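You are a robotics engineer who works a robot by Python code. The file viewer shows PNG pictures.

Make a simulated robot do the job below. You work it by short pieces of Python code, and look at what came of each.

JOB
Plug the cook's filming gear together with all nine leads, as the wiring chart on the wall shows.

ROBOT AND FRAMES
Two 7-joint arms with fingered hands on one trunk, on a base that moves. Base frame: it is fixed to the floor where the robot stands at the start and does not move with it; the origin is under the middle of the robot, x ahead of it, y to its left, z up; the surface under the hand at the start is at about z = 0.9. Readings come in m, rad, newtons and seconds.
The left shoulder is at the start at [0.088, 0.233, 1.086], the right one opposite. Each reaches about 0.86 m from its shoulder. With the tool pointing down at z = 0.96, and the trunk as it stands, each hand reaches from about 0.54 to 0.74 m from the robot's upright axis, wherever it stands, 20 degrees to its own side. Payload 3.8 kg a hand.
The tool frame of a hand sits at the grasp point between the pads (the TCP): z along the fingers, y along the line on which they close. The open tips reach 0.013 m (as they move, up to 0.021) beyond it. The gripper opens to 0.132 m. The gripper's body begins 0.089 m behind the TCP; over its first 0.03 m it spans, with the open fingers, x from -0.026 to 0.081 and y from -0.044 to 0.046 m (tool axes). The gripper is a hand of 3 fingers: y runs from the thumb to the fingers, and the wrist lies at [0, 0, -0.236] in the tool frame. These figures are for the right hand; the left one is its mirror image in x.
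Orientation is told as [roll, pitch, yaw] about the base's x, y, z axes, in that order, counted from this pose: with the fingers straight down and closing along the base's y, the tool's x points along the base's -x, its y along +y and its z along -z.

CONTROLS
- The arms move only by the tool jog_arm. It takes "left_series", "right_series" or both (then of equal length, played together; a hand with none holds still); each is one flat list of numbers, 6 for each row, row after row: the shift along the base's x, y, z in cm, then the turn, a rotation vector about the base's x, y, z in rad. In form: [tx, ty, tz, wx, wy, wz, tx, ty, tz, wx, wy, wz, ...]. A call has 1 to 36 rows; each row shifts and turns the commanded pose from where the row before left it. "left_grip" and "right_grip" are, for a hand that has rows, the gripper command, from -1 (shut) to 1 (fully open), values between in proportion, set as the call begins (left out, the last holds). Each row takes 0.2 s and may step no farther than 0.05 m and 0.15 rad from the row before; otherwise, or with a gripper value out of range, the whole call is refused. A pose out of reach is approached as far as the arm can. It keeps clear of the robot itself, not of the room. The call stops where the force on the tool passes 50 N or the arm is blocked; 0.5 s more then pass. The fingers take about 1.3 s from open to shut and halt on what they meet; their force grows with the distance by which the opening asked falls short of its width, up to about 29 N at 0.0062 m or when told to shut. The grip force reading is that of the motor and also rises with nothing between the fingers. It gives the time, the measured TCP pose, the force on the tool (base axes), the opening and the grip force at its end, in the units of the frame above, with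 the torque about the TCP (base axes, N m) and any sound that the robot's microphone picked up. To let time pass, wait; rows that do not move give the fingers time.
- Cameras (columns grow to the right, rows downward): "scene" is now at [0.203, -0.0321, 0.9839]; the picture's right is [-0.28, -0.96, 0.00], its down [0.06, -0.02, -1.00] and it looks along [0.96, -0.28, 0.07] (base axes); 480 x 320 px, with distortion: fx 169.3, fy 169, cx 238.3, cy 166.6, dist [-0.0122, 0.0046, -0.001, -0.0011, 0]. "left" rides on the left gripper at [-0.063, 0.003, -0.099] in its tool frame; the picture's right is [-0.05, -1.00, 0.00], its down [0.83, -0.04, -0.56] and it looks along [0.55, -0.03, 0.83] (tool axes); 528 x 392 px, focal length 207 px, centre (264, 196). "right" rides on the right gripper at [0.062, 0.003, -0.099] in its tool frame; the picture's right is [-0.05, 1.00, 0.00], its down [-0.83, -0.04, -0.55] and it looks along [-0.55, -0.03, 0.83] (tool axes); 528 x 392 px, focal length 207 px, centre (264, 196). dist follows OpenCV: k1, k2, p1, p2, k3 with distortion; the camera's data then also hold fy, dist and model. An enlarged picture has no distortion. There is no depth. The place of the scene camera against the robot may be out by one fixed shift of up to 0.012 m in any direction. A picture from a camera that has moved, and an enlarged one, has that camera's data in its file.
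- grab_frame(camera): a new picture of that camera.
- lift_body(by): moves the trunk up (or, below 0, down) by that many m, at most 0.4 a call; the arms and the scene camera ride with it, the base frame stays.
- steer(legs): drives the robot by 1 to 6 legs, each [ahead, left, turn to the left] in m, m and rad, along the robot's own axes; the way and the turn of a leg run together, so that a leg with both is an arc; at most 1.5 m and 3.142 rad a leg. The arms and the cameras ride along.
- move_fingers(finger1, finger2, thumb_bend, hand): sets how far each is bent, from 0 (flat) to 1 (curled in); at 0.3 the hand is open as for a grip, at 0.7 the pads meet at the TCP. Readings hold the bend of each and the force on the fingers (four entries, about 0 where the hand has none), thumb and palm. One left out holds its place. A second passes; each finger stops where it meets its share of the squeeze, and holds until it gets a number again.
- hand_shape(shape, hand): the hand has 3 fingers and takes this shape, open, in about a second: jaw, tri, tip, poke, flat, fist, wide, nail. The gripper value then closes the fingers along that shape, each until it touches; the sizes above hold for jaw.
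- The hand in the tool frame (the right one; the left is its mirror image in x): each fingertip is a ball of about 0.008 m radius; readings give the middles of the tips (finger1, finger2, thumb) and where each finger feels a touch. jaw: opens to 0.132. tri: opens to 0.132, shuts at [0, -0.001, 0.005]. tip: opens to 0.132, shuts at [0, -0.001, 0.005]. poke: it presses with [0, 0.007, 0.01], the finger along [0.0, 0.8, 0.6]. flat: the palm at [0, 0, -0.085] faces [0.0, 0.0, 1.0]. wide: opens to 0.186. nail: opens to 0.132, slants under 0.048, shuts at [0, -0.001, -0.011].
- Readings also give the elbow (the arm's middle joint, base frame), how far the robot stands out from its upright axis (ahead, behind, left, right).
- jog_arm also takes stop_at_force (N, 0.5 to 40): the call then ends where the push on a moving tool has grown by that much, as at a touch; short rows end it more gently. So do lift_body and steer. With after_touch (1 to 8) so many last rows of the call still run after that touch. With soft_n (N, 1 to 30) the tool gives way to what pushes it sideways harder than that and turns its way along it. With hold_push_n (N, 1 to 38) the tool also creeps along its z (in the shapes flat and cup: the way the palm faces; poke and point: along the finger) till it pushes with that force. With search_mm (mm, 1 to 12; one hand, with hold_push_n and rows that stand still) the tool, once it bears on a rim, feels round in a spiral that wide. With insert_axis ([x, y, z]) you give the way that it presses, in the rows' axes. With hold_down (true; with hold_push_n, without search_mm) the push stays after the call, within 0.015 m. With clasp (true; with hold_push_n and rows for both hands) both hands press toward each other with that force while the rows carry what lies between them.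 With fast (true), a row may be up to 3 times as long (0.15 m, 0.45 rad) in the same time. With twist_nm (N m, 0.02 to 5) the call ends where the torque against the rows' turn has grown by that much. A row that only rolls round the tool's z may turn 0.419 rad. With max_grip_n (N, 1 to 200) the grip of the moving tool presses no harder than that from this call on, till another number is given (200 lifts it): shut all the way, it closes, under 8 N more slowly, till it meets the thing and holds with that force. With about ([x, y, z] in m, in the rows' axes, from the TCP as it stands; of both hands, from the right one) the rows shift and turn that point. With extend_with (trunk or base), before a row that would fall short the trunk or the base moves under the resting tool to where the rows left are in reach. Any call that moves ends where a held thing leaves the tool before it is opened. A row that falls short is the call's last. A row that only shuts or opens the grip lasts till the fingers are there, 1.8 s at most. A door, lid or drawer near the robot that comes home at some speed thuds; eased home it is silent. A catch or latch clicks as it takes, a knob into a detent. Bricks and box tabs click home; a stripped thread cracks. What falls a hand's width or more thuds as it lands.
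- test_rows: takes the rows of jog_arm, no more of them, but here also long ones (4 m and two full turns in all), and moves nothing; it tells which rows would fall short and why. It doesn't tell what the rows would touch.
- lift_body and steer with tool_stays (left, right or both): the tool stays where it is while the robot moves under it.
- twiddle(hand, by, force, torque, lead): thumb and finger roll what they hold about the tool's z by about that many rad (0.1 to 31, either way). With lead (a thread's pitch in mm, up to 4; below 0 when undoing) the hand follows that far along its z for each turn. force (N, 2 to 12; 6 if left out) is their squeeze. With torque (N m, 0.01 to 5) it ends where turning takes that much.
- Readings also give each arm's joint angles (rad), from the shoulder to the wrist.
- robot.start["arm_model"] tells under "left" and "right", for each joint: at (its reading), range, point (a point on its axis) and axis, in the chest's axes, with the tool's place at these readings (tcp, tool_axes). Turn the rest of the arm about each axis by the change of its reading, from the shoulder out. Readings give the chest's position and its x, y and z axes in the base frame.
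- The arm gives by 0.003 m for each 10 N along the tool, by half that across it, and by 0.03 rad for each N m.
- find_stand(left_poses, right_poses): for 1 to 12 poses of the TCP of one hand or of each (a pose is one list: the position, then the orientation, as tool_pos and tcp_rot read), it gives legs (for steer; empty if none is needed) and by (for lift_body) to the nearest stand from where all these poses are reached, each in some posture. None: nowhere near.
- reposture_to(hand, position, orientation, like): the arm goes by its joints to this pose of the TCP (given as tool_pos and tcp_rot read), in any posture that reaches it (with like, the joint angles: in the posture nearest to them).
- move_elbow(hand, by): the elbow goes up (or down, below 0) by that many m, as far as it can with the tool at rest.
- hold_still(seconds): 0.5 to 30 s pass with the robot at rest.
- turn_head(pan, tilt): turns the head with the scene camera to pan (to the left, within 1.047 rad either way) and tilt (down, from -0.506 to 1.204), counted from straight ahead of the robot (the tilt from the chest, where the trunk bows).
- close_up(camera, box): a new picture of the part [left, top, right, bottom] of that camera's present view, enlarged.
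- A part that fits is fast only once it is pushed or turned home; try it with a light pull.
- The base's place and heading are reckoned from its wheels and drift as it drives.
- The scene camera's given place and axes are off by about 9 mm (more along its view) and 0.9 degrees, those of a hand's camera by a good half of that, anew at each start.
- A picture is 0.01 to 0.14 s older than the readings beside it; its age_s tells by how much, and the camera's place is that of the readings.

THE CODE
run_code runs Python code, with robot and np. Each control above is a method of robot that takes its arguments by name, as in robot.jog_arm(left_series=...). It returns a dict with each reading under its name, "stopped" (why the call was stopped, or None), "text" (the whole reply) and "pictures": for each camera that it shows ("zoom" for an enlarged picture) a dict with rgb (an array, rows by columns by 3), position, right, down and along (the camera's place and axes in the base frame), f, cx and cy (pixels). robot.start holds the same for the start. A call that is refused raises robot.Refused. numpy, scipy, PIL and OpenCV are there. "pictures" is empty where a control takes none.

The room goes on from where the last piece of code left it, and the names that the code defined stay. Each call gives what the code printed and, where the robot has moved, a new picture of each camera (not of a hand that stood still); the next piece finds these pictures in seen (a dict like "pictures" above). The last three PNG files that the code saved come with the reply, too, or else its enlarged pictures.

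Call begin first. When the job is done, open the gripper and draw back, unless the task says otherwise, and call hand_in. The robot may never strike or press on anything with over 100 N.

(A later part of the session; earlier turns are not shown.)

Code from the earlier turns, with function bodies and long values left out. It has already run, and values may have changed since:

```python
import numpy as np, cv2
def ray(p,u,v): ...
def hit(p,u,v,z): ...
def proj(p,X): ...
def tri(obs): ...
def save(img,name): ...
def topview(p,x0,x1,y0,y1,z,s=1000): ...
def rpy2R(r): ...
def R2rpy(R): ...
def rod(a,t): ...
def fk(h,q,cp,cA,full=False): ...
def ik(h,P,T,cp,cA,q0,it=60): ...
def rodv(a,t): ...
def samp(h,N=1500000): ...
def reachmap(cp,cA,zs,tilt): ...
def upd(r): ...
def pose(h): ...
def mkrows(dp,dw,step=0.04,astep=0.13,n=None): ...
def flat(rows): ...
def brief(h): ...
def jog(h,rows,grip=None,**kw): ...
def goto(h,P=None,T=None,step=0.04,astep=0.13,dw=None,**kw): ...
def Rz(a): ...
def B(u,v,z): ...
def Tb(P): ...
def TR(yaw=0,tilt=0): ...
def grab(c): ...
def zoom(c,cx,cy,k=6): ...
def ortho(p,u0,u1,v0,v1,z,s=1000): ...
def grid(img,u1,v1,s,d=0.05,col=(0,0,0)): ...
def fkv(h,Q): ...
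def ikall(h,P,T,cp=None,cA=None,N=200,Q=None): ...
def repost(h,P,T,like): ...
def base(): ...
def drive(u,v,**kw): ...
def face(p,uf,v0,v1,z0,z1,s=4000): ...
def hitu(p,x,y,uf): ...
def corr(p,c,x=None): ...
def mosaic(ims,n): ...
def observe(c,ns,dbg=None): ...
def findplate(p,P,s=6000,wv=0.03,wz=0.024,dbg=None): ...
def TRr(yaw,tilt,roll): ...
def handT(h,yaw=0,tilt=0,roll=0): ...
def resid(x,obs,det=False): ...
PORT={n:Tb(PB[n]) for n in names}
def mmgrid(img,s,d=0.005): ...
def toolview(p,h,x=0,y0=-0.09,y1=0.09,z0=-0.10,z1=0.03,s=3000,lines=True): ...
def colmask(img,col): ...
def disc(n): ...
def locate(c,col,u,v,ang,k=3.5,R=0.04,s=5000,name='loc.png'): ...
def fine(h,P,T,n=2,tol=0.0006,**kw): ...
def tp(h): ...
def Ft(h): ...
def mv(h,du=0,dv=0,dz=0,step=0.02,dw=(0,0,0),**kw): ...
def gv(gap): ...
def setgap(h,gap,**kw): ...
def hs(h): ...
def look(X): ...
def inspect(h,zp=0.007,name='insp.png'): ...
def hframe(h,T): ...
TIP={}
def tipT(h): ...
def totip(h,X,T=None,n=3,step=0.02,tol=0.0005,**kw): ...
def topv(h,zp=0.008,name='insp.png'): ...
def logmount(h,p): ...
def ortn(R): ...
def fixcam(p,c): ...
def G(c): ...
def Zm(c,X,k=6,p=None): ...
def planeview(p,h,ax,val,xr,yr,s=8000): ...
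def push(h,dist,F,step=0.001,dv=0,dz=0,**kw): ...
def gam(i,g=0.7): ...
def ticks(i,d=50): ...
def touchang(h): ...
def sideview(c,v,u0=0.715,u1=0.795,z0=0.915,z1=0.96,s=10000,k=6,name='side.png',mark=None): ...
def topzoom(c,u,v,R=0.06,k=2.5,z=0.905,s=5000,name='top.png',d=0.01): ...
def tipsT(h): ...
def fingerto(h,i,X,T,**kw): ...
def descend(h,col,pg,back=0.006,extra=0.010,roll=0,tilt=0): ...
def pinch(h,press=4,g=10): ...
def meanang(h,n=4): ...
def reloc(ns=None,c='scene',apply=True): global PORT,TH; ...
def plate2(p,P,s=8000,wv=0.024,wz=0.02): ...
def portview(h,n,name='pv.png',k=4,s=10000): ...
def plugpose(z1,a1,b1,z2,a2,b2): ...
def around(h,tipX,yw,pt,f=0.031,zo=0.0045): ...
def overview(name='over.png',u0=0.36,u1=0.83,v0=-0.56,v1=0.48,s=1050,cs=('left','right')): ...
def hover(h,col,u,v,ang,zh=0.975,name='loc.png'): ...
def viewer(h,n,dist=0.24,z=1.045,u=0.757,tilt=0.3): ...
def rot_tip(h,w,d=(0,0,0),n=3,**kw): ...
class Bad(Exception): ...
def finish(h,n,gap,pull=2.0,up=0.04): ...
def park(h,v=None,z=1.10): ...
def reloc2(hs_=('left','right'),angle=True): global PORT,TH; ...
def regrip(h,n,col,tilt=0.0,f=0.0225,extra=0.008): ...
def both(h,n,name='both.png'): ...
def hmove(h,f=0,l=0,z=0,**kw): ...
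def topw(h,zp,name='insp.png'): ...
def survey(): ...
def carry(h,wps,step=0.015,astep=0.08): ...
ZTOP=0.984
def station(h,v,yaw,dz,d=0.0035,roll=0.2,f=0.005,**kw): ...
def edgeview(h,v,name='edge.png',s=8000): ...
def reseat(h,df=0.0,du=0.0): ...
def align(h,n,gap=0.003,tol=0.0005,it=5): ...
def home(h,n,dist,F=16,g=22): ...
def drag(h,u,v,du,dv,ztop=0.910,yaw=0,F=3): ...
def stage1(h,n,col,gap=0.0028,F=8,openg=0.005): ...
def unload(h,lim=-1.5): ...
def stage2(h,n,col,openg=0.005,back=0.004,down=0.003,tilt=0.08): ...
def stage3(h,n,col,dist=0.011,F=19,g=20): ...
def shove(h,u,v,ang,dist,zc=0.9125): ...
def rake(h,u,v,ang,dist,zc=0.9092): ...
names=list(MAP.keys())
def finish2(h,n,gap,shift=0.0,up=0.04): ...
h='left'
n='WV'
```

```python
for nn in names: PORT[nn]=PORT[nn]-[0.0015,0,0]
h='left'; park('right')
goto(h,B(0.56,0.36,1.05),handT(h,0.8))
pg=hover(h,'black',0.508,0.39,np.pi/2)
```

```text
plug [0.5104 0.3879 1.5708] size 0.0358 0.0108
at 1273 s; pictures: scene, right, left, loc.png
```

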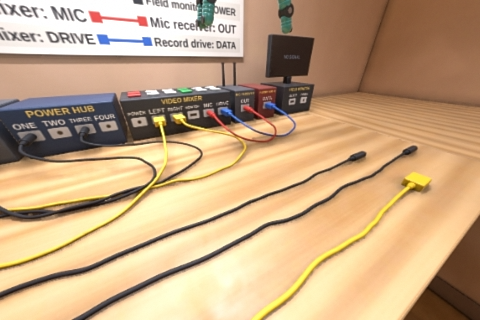

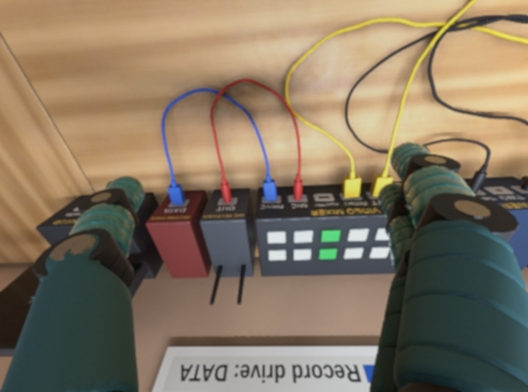

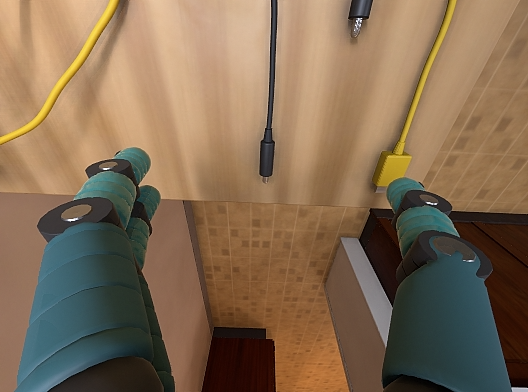

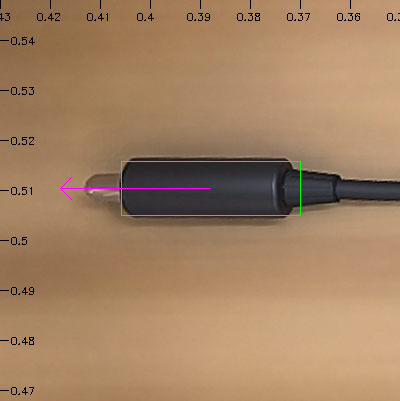

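```python
pg=np.array([0.5105,0.3885,1.5708])
descend(h,'black',pg,back=0.007,extra=0.010)
if tp(h)[2]>0.917: raise Bad('high')
a=topv(h,0.008)
pinch(h,4,10); mv(h,dz=0.03,step=0.008); hs(h); print(meanang(h,3))
b=topv(h,0.008); save(np.vstack([a,b]),'insp.png')
```

```text
touch z 0.9154999999999999 True err [0.0005 0.0016]
left tcp [0.513  0.3831 0.9155] F [-0.4 -0.4 -0.2] gap 0.0216 grip 0.1 ff [0.4, 0.1, 0.0, 0.0, 0.1, 0.0] tips [[-0.0119, 0.0188, 0.0053], [0.0114, 0.0194, 0.0048], [-0.0004, -0.0207, 0.004]] stopped in row 9 (left hand): the force on the tool changed by as much as was asked; the commanded pose now lies on the row's line, as far along as the tool got
pressed [0.513  0.3831 0.9153] [-0.1  0.5  3.6]
left tcp [0.5133 0.3834 0.9134] F [-2.  -1.3  4.2] gap 0.006 grip 10.2 ff [1.6, 1.8, 0.0, 0.0, 7.5, 0.0] tips [[-0.0115, 0.0116, 0.0049], [0.0122, 0.01, 0.0056], [0.0006, -0.0127, 0.0038]] None
[21.0, 18.0, 75.0]
left tcp [0.5122 0.3847 0.9426] F [ 0.3 -0.1 -1.3] gap 0.0056 grip 6.9 ff [2.8, 3.0, 0.0, 0.1, 5.9, 0.0] tips [[-0.0118, 0.0102, 0.0051], [0.0122, 0.01, 0.0056], [-0.001, -0.0117, 0.0034]] None
[19. 11. 26.]
at 1285 s; pictures: scene, left, insp.png
```

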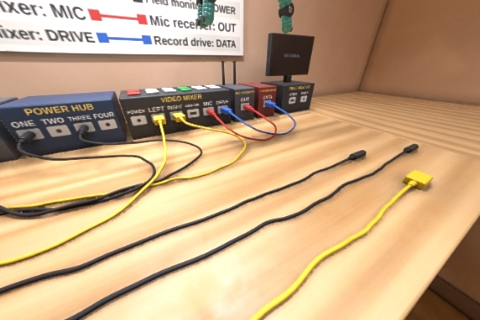

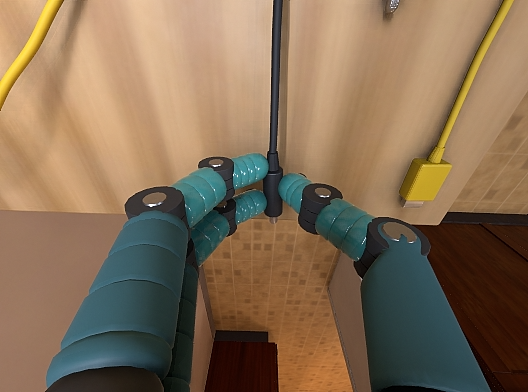

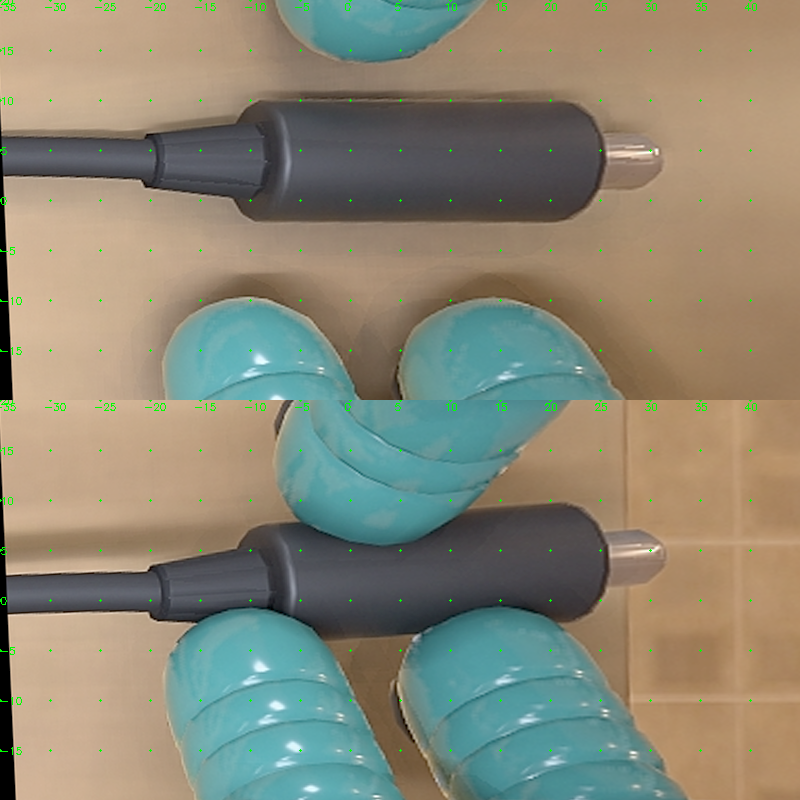

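```python
print(ZTOP)
carry(h,[(0.53,0.37,0.975,1.57),(0.60,0.30,0.99,1.57),(0.68,0.21,1.01,1.57),(0.73,0.14,1.025,1.57)])
station(h,0.115,1.53,0.022); upd(robot.hold_still(seconds=0.5)); hs(h); print(touchang(h))
station(h,0.115,1.53,0.008,stop_at_force=2.5); upd(robot.hold_still(seconds=0.5)); hs(h); edgeview(h,0.115)
```

```text
0.984
at [0.531 0.369 0.975] F [ 0.8 -0.1 -0.3] gap 0.0056 [25.0, 11.0, 21.0]
at [0.601 0.299 0.991] F [-0.3  0.4 -0.1] gap 0.0056 [23.0, 8.0, 21.0]
at [0.679 0.211 1.011] F [ 0.5 -0.3 -0.9] gap 0.0054 [22.0, 12.0, 26.0]
at [0.73  0.14  1.025] F [0.1 0.6 0.4] gap 0.0056 [18.0, 9.0, 20.0]
left tcp [0.7859 0.1073 1.0195] F [-0.4 -1.2  0.1] gap 0.0056 grip 7.2 ff [2.4, 2.9, 0.0, 0.1, 5.1, 0.1] tips [[-0.0122, 0.0092, 0.0033], [0.013, 0.0095, 0.0054], [0.0002, -0.0128, 0.0037]] None
[41.0, 10.0, 28.0]
left tcp [0.7842 0.1114 1.006 ] F [-0.2  0.8 -0.1] gap 0.0062 grip 6.8 ff [2.3, 3.3, 0.0, 0.0, 5.4, 0.0] tips [[-0.0123, 0.0103, 0.0056], [0.013, 0.0095, 0.0054], [-0.0007, -0.0119, 0.0039]] None
at 1297 s; pictures: scene, left, edge.png
```

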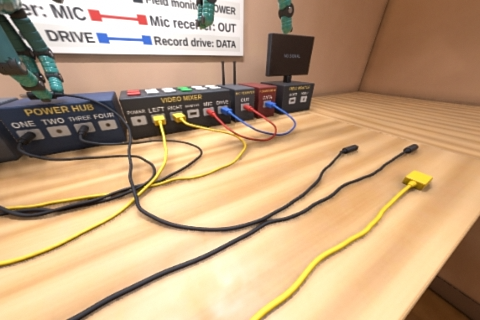

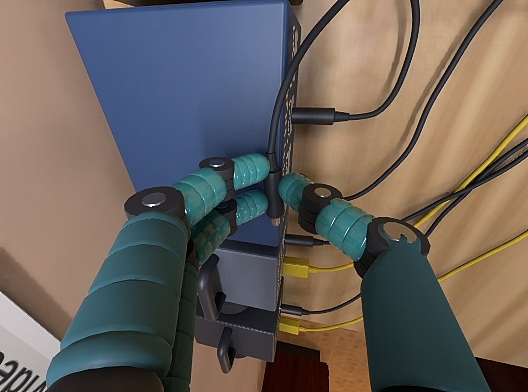

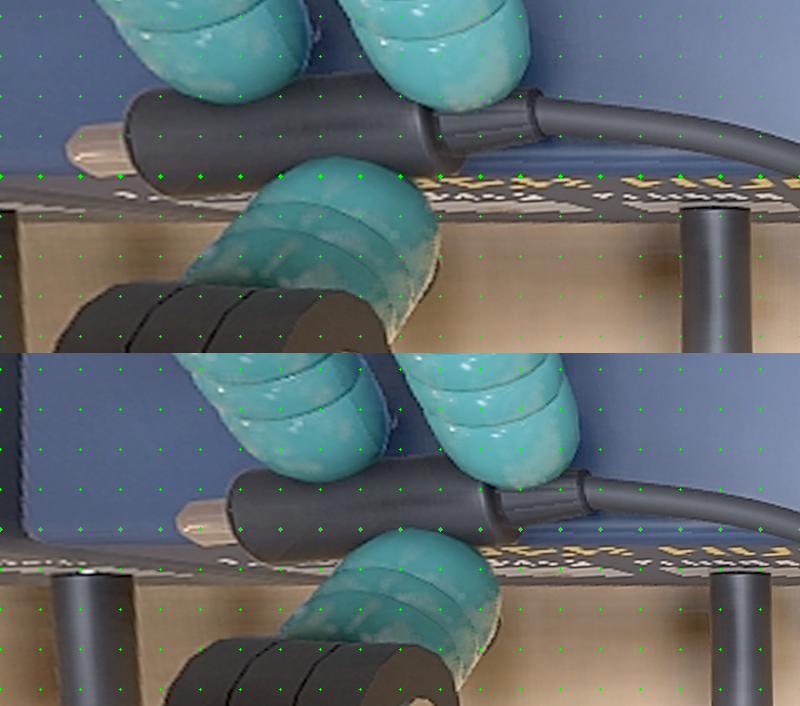

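```python
station(h,0.115,1.47,0.007,d=0.0047,stop_at_force=2.5); upd(robot.hold_still(seconds=0.5)); edgeview(h,0.115)
```

```text
at 1298 s; pictures: scene, left, edge.png
```

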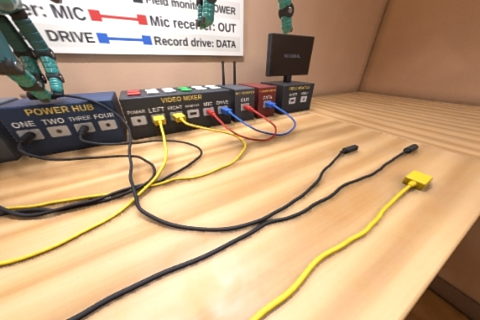

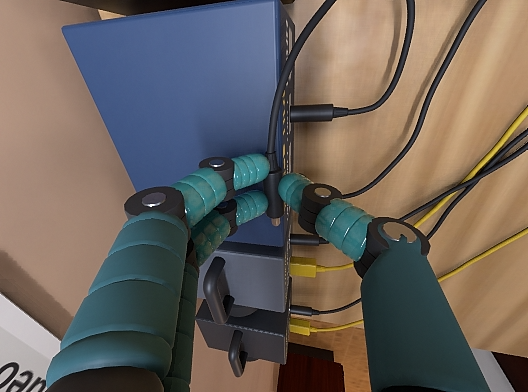

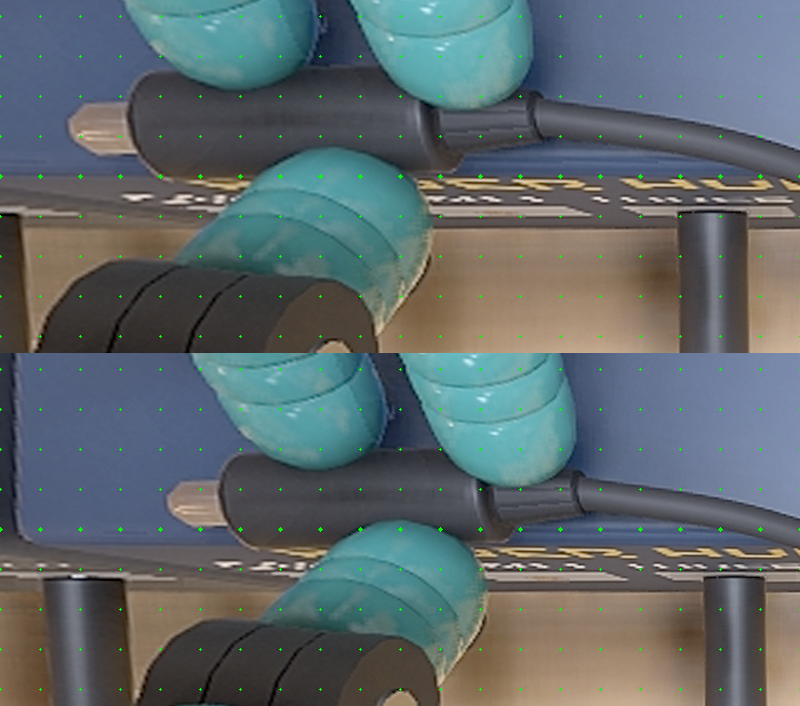

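```python
reseat(h)
```

```text
left tcp [0.7859 0.1112 0.9996] F [0.7 0.6 1.7] gap 0.0058 grip 8.1 ff [3.7, 3.6, 0.0, 0.0, 6.1, 0.0] tips [[-0.0123, 0.0103, 0.0056], [0.0118, 0.0104, 0.0056], [-0.0007, -0.0119, 0.0039]] stopped in row 7 (left hand): the force on the tool changed by as much as was asked; the commanded pose now lies on the row's line, as far along as the tool got
left tcp [0.7847 0.1109 0.9963] F [-0.5  0.9  0.8] gap 0.0137 grip 0.2 ff [0.4, 0.0, 0.1, 0.0, 0.1, 0.0] tips [[-0.0116, 0.0141, 0.0041], [0.0124, 0.0153, 0.0053], [0.0003, -0.0148, 0.0045]] stopped in row 7 (left hand): the force on the tool changed by as much as was asked; the commanded pose now lies on the row's line, as far along as the tool got
[9. 6. 7.]
left tcp [0.7854 0.1102 1.008 ] F [0. 0. 0.] gap 0.0054 grip 11.7 ff [5.0, 5.9, 0.1, 0.0, 11.1, 0.0] tips [[-0.0122, 0.0108, 0.0051], [0.0121, 0.0117, 0.0048], [-0.0004, -0.0112, 0.0042]] None
at 1308 s; pictures: scene, insp.png
```

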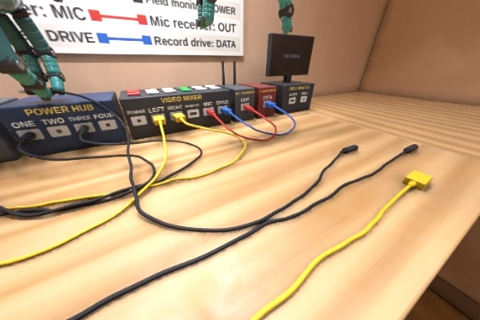

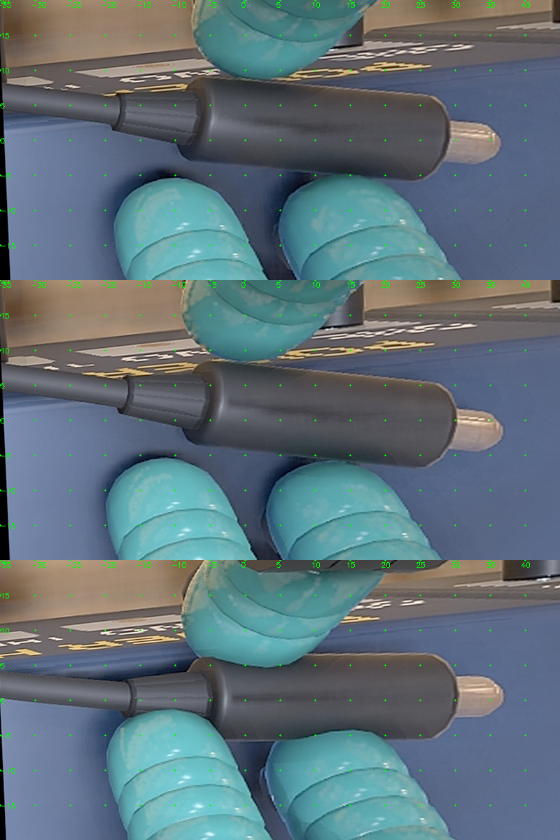

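```python
n='H2'
carry(h,[(0.76,0.115,1.02,1.45),(0.72,0.12,1.015,0.9),(0.695,0.12,1.0,0.3),(0.69,0.12,0.98,0.0)])
TIP[h]=dict(o=np.array([0.0365,0.0008,0.006]),T=handT(h,0,0))
totip(h,PORT[n]+[-0.035,0,0.025],n=1,step=0.01,astep=0.08)
viewer('right',n,0.27)
totip(h,PORT[n]+[-0.012,0,0.014],n=2,stop_at_force=3); upd(robot.hold_still(seconds=0.5)); hs(h); print(touchang(h))
both(h,n); topv(h,0.006)
```

```text
at [0.761 0.115 1.021] F [-0.8  0.7  0.9] gap 0.0054 [14.0, -3.0, 6.0]
at [0.719 0.12  1.015] F [0.2 0.2 0.2] gap 0.0054 [7.0, 7.0, 11.0]
at [0.695 0.12  0.999] F [-0.1 -0.8 -0.4] gap 0.0054 [11.0, -1.0, 9.0]
at [0.689 0.118 0.982] F [-0.3 -0.2 -0.9] gap 0.0054 [7.0, -7.0, 10.0]
left tcp [0.7321 0.1216 0.9604] F [-0.7  0.8 -0.1] gap 0.0054 grip 11.9 ff [5.3, 5.8, 0.0, 0.0, 10.9, 0.0] tips [[-0.0122, 0.0108, 0.0051], [0.0121, 0.0117, 0.0048], [-0.0004, -0.0112, 0.0042]] None
[8.0, -5.0, 6.0]
plate [0.7807 0.122  0.9435] w 0.0266 hole-tip mm [ 9.8  1.3 -9.2]
at 1323 s; pictures: scene, right, left, both.png, insp.png
```

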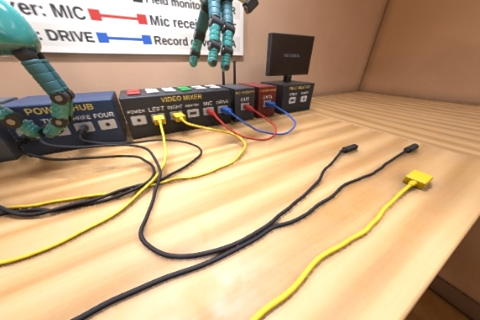

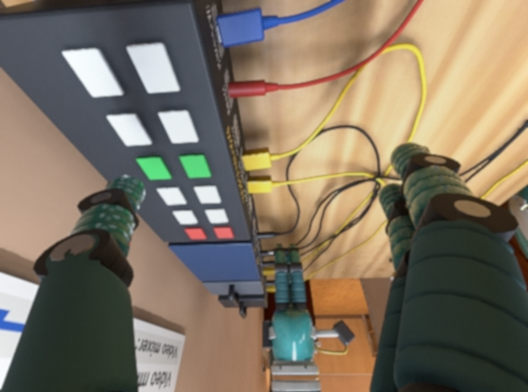

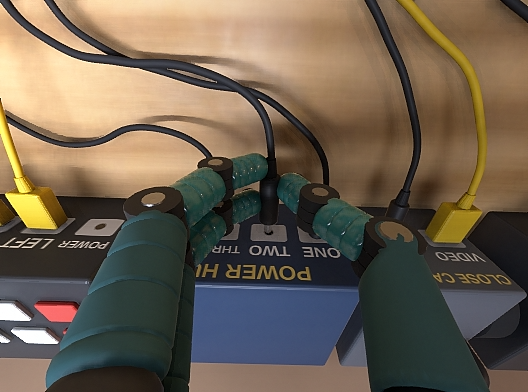

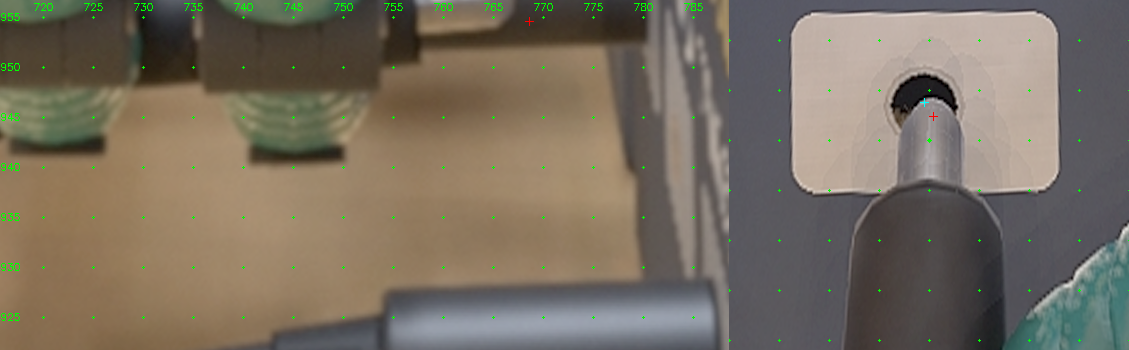

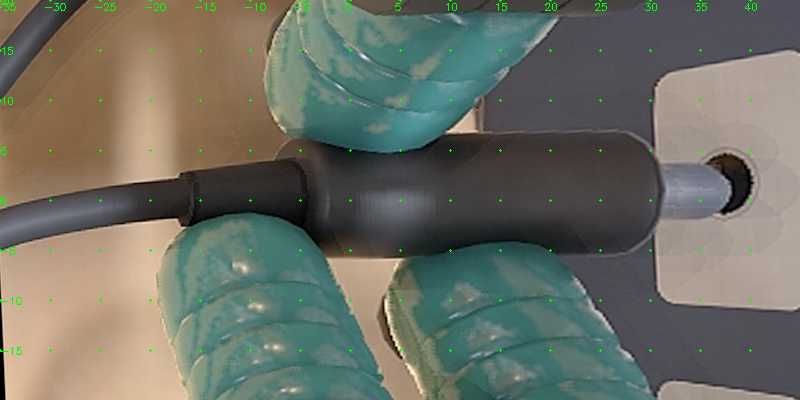

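```python
PORT[n]=np.array([0.7825,0.122,0.9405])
totip(h,PORT[n]+[-0.008,0,0.0],n=2,step=0.004,stop_at_force=3); upd(robot.hold_still(seconds=0.5)); hs(h); print(touchang(h))
both(h,n)
```

```text
left tcp [0.7382 0.1208 0.9452] F [0.3 0.6 0.5] gap 0.0054 grip 11.9 ff [5.2, 5.9, 0.0, 0.0, 11.0, 0.1] tips [[-0.0122, 0.0108, 0.0051], [0.0121, 0.0117, 0.0048], [-0.0004, -0.0112, 0.0042]] None
[9.0, 11.0, 9.0]
plate [0.7825 0.1227 0.941 ] w 0.0275 hole-tip mm [7.8 1.3 1.5]
at 1325 s; pictures: scene, left, both.png
```

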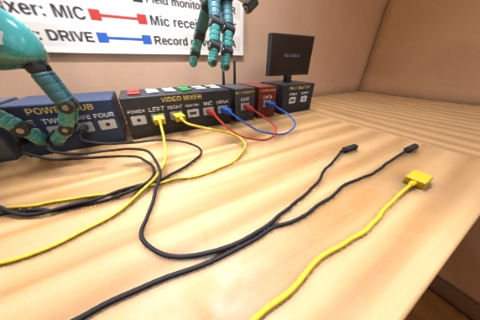

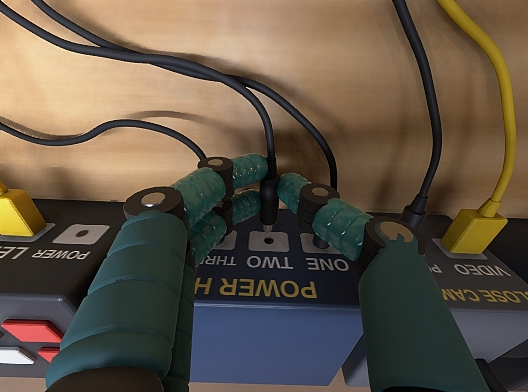

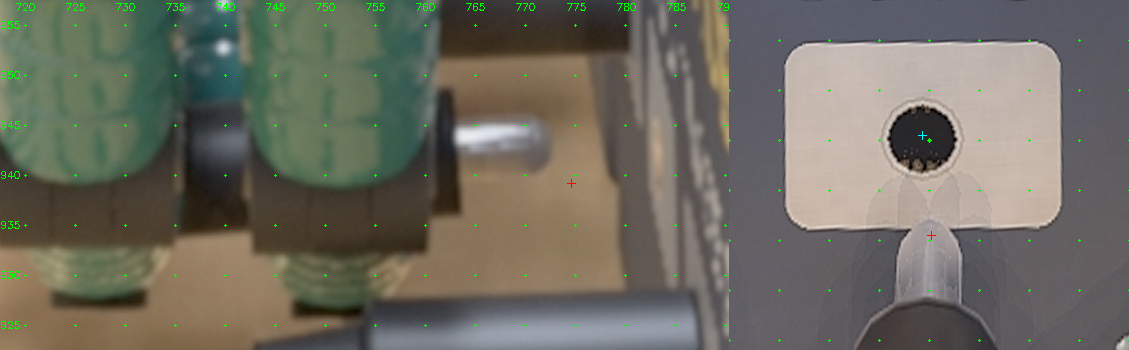

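```python
TIP[h]=dict(o=np.array([0.0337,0.0008,0.0038]),T=handT(h,0,-0.04))
PORT[n]=np.array([0.7822,0.1227,0.9408])
totip(h,PORT[n]+[-0.005,0,0.0],n=2,step=0.004,stop_at_force=3)
align(h,n,0.0035); hs(h); both(h,n)
```

```text
plate [0.7822 0.1215 0.9414] w 0.0275 hole-tip mm [ 6.1 -1.   1.5]
plate [0.7822 0.1226 0.9409] w 0.0274 hole-tip mm [ 2.1 -0.2  0.2]
left tcp [0.746  0.1218 0.9459] F [ 0.1  0.3 -0.2] gap 0.0054 grip 12.3 ff [5.2, 5.8, 0.0, 0.0, 10.9, 0.0] tips [[-0.0122, 0.0108, 0.0051], [0.0121, 0.0117, 0.0048], [-0.0004, -0.0112, 0.0042]] None
plate [0.7822 0.1226 0.9409] w 0.0274 hole-tip mm [ 2.1 -0.2  0.2]
at 1328 s; pictures: scene, left, both.png
```

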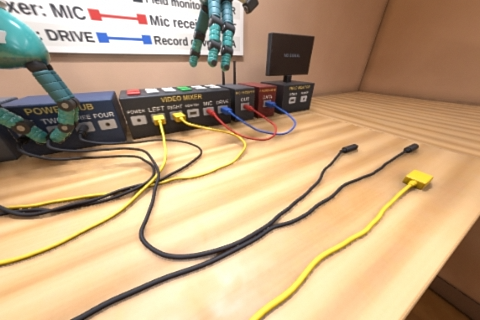

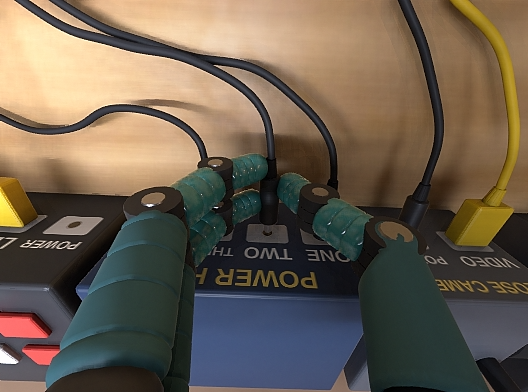

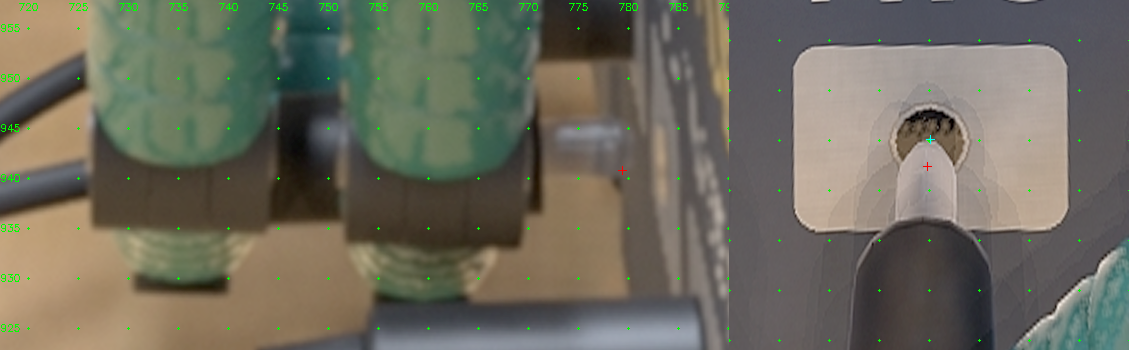

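```python
mv(h,0,-0.0002,-0.0006)
print(home(h,n,0.017))
```

```text
plate [0.7822 0.1226 0.9411] w 0.0274 hole-tip mm [ 2.1 -0.3  0.3]
moved [13.8 -0.2 -0.9] F [-13.2   1.5  -0.7] gap 0.0049  ['heard: snap']
[13.0, -1.0, 18.0]
left tcp [0.7597 0.1216 0.945 ] F [-13.2   1.5  -0.7] gap 0.0049 grip 21.9 ff [10.5, 10.0, 0.0, 0.0, 21.4, 0.0] tips [[-0.0113, 0.0107, 0.0044], [0.0124, 0.0113, 0.0051], [0.0003, -0.0103, 0.0037]] None
no plate; map-tip mm [-11.3  -0.    1.3]
snap
at 1333 s; pictures: scene, left, both.png
```

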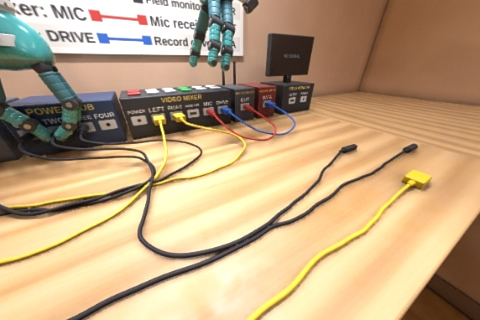

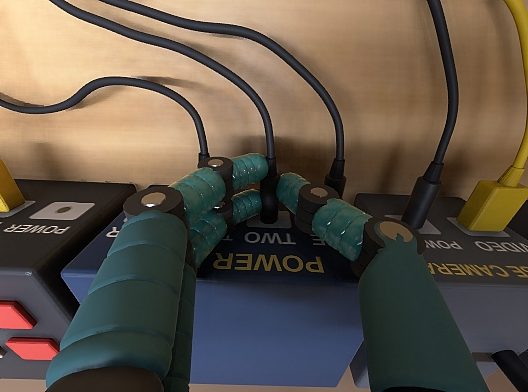

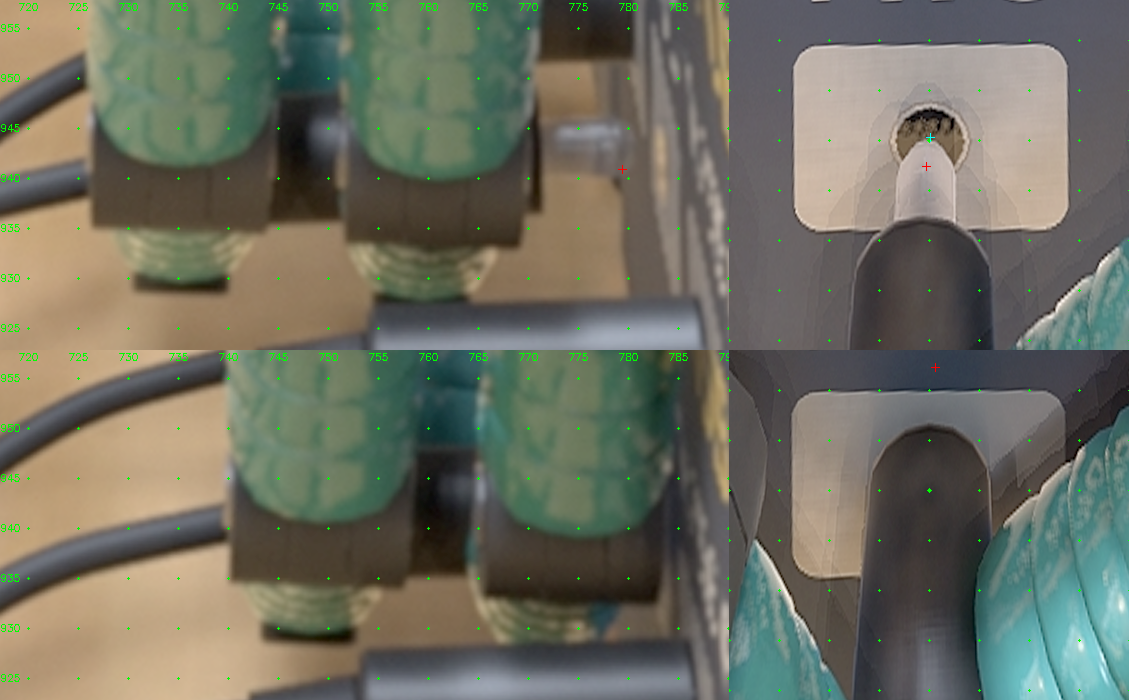

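```python
finish2(h,n,0.0165)
```

```text
-10.2  -4.8  -3.3  -0.6  2.2  [ 2.2 -1.3 -0.3]
left tcp [0.7596 0.1219 0.9448] F [ 0.2 -0.3 -0.2] gap 0.0158 grip 0.1 ff [0.0, 0.0, 0.0, 0.0, 0.0, 0.1] tips [[-0.0124, 0.0169, 0.006], [0.0119, 0.0179, 0.0054], [0.0002, -0.0181, 0.0054]] None
[[-0.0105, 0.0046, 0.0056], [0.0114, 0.0067, 0.0051], [0.0, -0.004, 0.005]]
no plate; map-tip mm [ -7.4   0.4 -42.7]
at 1342 s; pictures: scene, left, both.png
```

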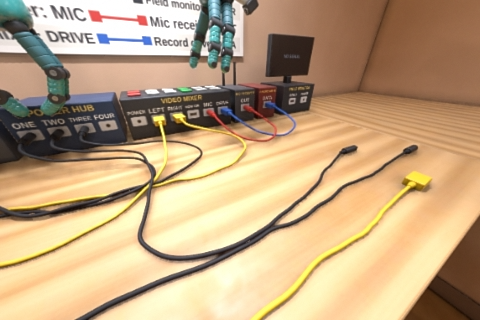

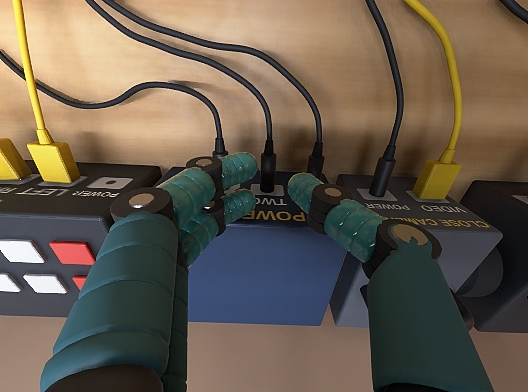

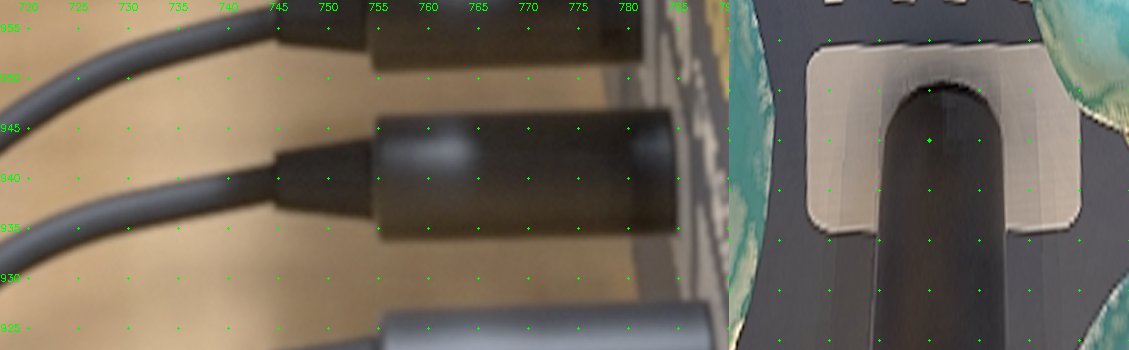

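```python
goto('right',B(0.68,-0.18,1.08),handT('right',0.7)); park('right'); park('left')
drive(0.1675,0.11)
goto('right',B(0.68,-0.03,1.05),handT('right',0)); goto('left',B(0.68,0.25,1.05),handT('left',0)); upd(robot.hold_still(seconds=0.5))
reloc2()
b=base()
goto('left',B(b[0]+0.44,b[1]+0.12,1.16),handT('left',0,-0.3)); goto('right',B(b[0]+0.44,b[1]-0.26,1.16),handT('right',0,-0.3)); upd(robot.hold_still(seconds=0.5)); overview(u0=0.38,u1=0.8)
```

```text
base [ 0.1687  0.1145 -0.0056] None
reloc2 ['MP', 'MM', 'H4'] dTH 0.0000 off [ 0.0043 -0.     -0.    ] res 0.0013 base [ 0.1687  0.1146 -0.0056]
at 1357 s; pictures: scene, right, left, over.png
```

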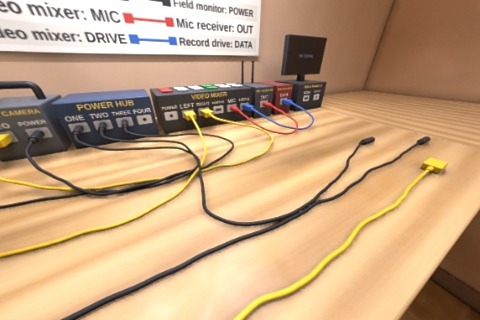

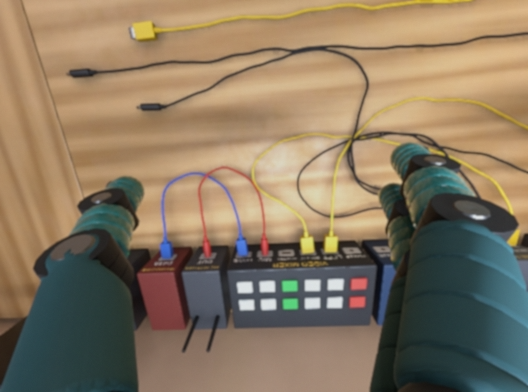

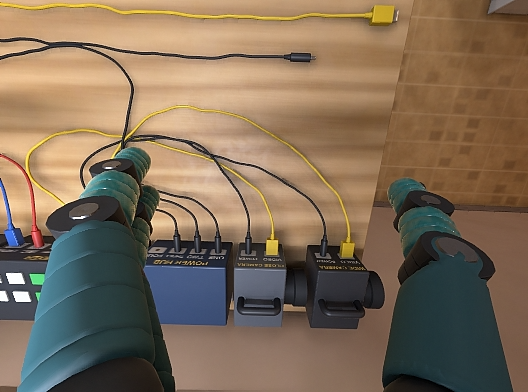

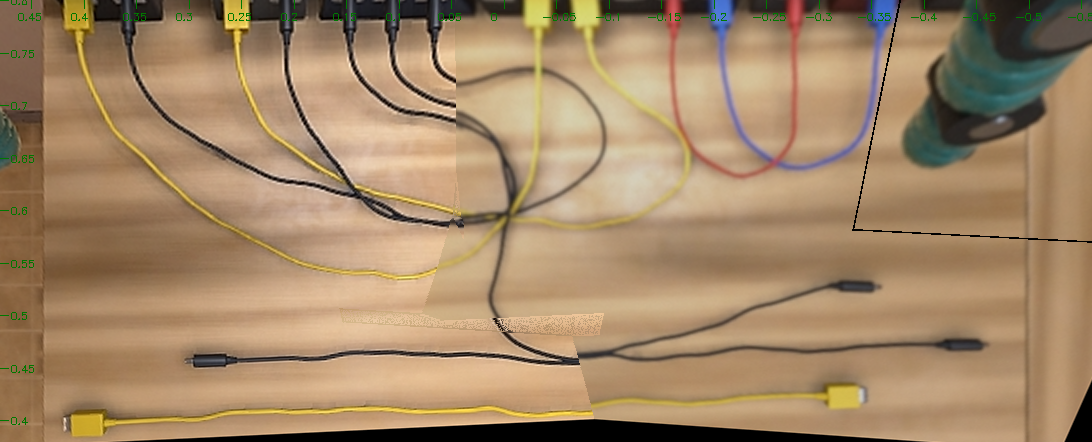

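```python
for nn in names: PORT[nn]=PORT[nn]-[0.002,0,0]
h='right'; park('left')
goto(h,B(0.57,-0.27,1.05),handT(h,-0.8))
pg=hover(h,'black',0.528,-0.335,-np.pi/2)
```

```text
plug [ 0.5231 -0.3302 -1.5994] size 0.0345 0.0107
at 1363 s; pictures: scene, right, left, loc.png
```

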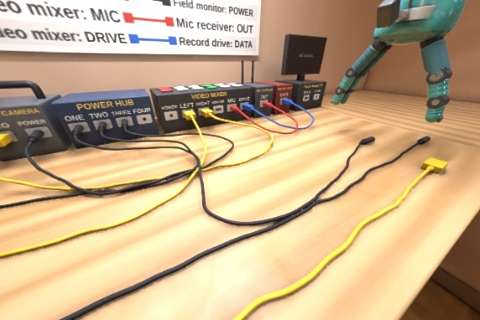

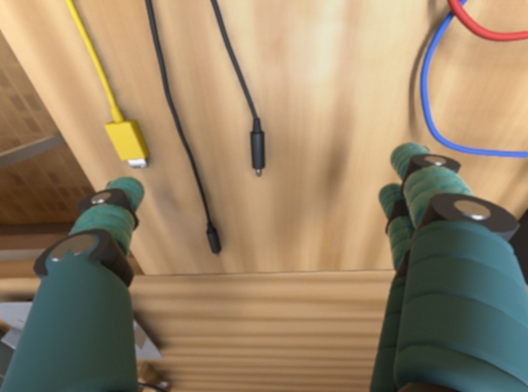

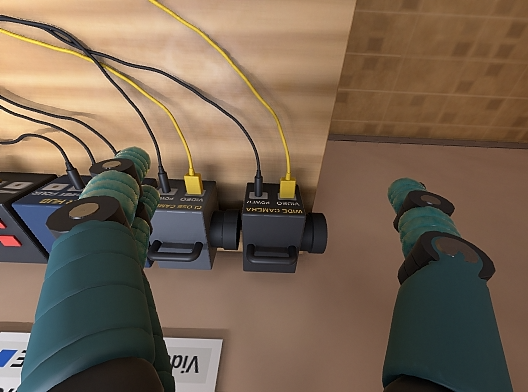

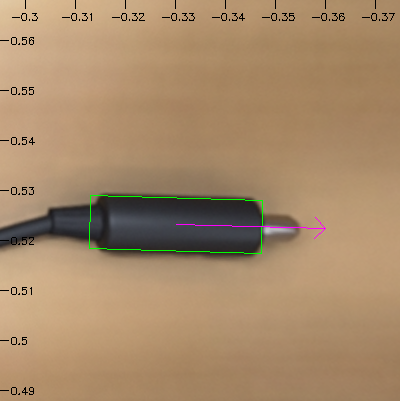

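```python
descend(h,'black',pg,back=0.006,extra=0.010)
if tp(h)[2]>0.917: raise Bad('high')
a=topv(h,0.008)
pinch(h,4,10); mv(h,dz=0.03,step=0.008); hs(h); print(meanang(h,3))
b=topv(h,0.008); save(np.vstack([a,b]),'insp.png')
```

```text
touch z 0.9141999999999999 True err [-0.0002  0.0002]
right tcp [ 0.5245 -0.3241  0.9142] F [-1.1 -0.3  0.3] gap 0.0213 grip 0.0 ff [0.0, 0.1, 0.1, 0.0, 0.0, 0.0] tips [[0.0121, 0.0184, 0.0049], [-0.0126, 0.0192, 0.0046], [0.0, -0.0205, 0.0034]] stopped in row 11 (right hand): the force on the tool changed by as much as was asked; the commanded pose now lies on the row's line, as far along as the tool got
pressed [ 0.5247 -0.324   0.914 ] [-0.1  0.4  4.5]
right tcp [ 0.5238 -0.3239  0.9135] F [-1.   0.1  2.5] gap 0.005 grip 9.7 ff [1.6, 2.2, 0.0, 0.0, 5.7, 0.1] tips [[0.0123, 0.0119, 0.0046], [-0.0126, 0.0093, 0.0059], [-0.0005, -0.013, 0.0048]] None
[25.0, 25.0, 39.0]
right tcp [ 0.5234 -0.3226  0.9437] F [ 0.2 -0.6  0. ] gap 0.0057 grip 7.1 ff [2.9, 3.2, 0.0, 0.1, 6.2, 0.1] tips [[0.0123, 0.0115, 0.0046], [-0.0127, 0.0098, 0.0051], [-0.0001, -0.0121, 0.0041]] None
[23. 16. 16.]
at 1376 s; pictures: scene, right, insp.png
```

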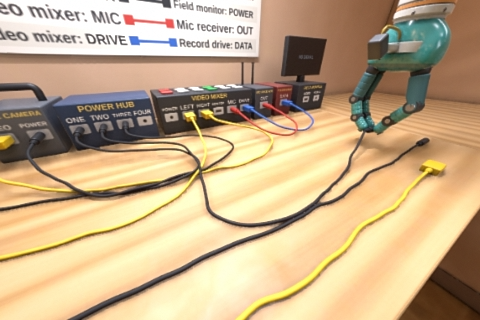

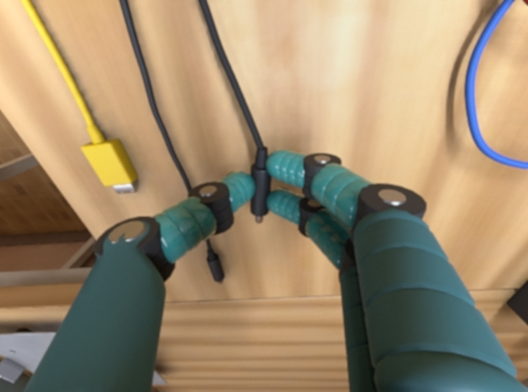

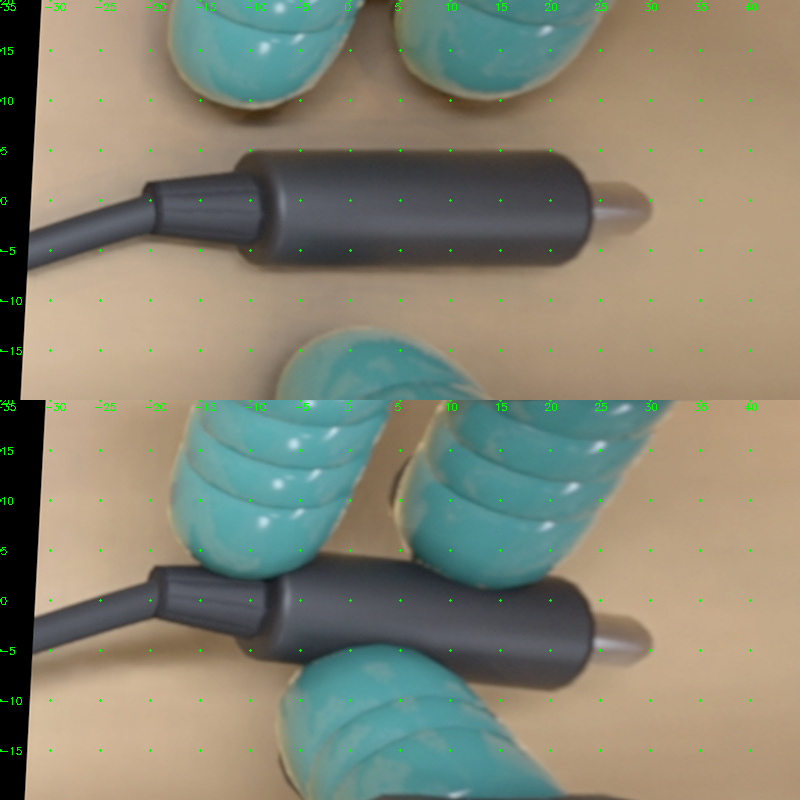

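```python
carry(h,[(0.56,-0.31,0.975,-1.4),(0.65,-0.24,0.98,-1.1),(0.69,-0.12,0.995,-1.1),(0.72,0.0,1.015,-1.3),(0.745,0.065,1.025,-1.47)])
station(h,0.065,-1.47,0.022); upd(robot.hold_still(seconds=0.5)); hs(h); print(touchang(h))
station(h,0.065,-1.47,0.008,stop_at_force=2.5); upd(robot.hold_still(seconds=0.5)); hs(h); edgeview(h,0.065)
```

```text
at [ 0.56  -0.31   0.975] F [-1.   0.1 -0.7] gap 0.0057 [30.0, 22.0, 18.0]
at [ 0.651 -0.241  0.979] F [-0.9  0.6 -0.5] gap 0.0056 [20.0, 24.0, 14.0]
at [ 0.691 -0.121  0.998] F [-0.1 -0.1  0.1] gap 0.0049 [25.0, 18.0, 20.0]
at [ 0.719 -0.001  1.012] F [ 0.5  0.7 -0.1] gap 0.0048 [30.0, 17.0, 21.0]
at [0.744 0.067 1.026] F [ 0.   0.2 -0.7] gap 0.0048 [29.0, 26.0, 22.0]
right tcp [0.7849 0.0689 1.0199] F [-0.5 -0.5  0. ] gap 0.0048 grip 6.4 ff [2.8, 2.9, 0.1, 0.1, 5.6, 0.0] tips [[0.0123, 0.0115, 0.0046], [-0.0118, 0.0093, 0.0051], [0.0001, -0.0126, 0.0049]] None
[29.0, 15.0, 20.0]
right tcp [0.7857 0.0688 1.0057] F [-0.2  0.3 -0.4] gap 0.0048 grip 6.9 ff [3.0, 2.7, 0.0, 0.0, 5.6, 0.0] tips [[0.0123, 0.0115, 0.0046], [-0.0118, 0.0093, 0.0051], [0.0001, -0.0126, 0.0049]] None
at 1389 s; pictures: scene, right, edge.png
```

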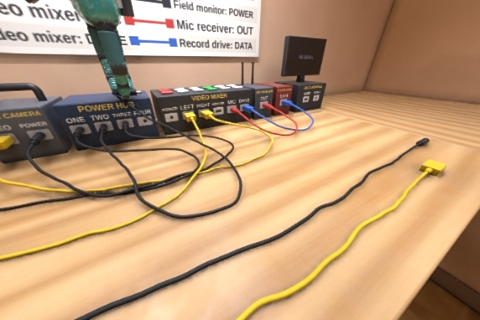

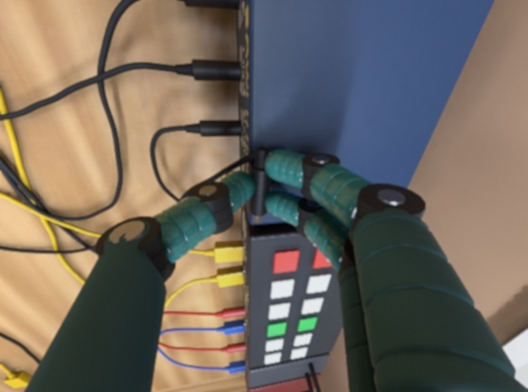

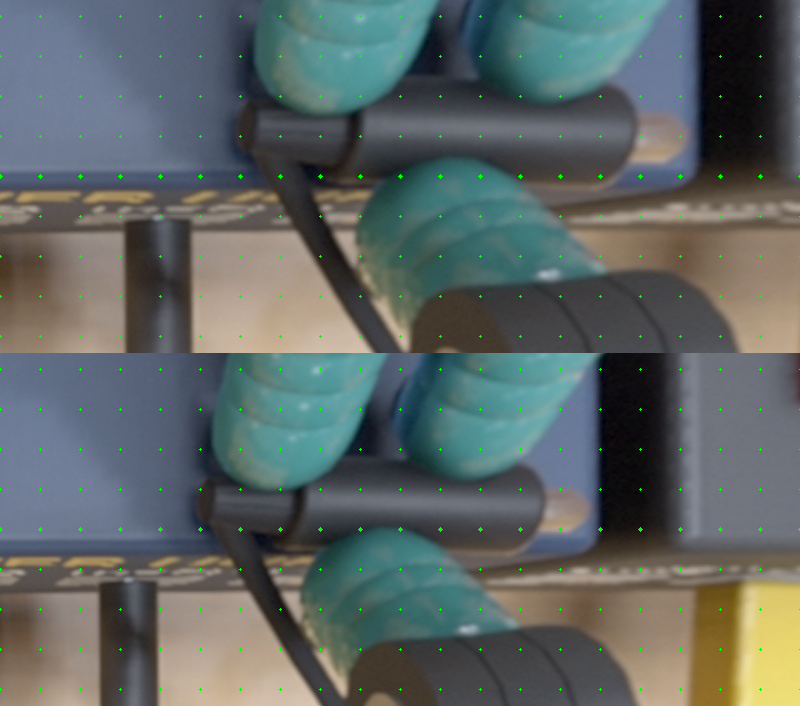

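```python
reseat(h)
```

```text
right tcp [0.7856 0.0703 1.0012] F [-1.4 -0.2  1.5] gap 0.0046 grip 7.6 ff [3.1, 4.6, 0.0, 0.0, 7.1, 0.0] tips [[0.0123, 0.0115, 0.0046], [-0.0117, 0.0098, 0.0046], [0.0, -0.0117, 0.0039]] stopped in row 7 (right hand): the force on the tool changed by as much as was asked; the commanded pose now lies on the row's line, as far along as the tool got
right tcp [0.7847 0.0702 0.9966] F [ 0.3 -0.1  0.6] gap 0.0129 grip 0.0 ff [0.0, 0.7, 0.0, 0.0, 0.0, 0.1] tips [[0.0118, 0.0145, 0.0047], [-0.0116, 0.0148, 0.0053], [-0.0004, -0.0163, 0.0053]] stopped in row 7 (right hand): the force on the tool changed by as much as was asked; the commanded pose now lies on the row's line, as far along as the tool got
[-9.  3. 12.]
right tcp [0.7845 0.0702 1.0084] F [ 0.4  0.3 -0.6] gap 0.0055 grip 12.0 ff [5.4, 6.3, 0.0, 0.0, 12.0, 0.1] tips [[0.0122, 0.0098, 0.0054], [-0.012, 0.0119, 0.0045], [0.0003, -0.011, 0.0038]] None
at 1399 s; pictures: scene, insp.png
```

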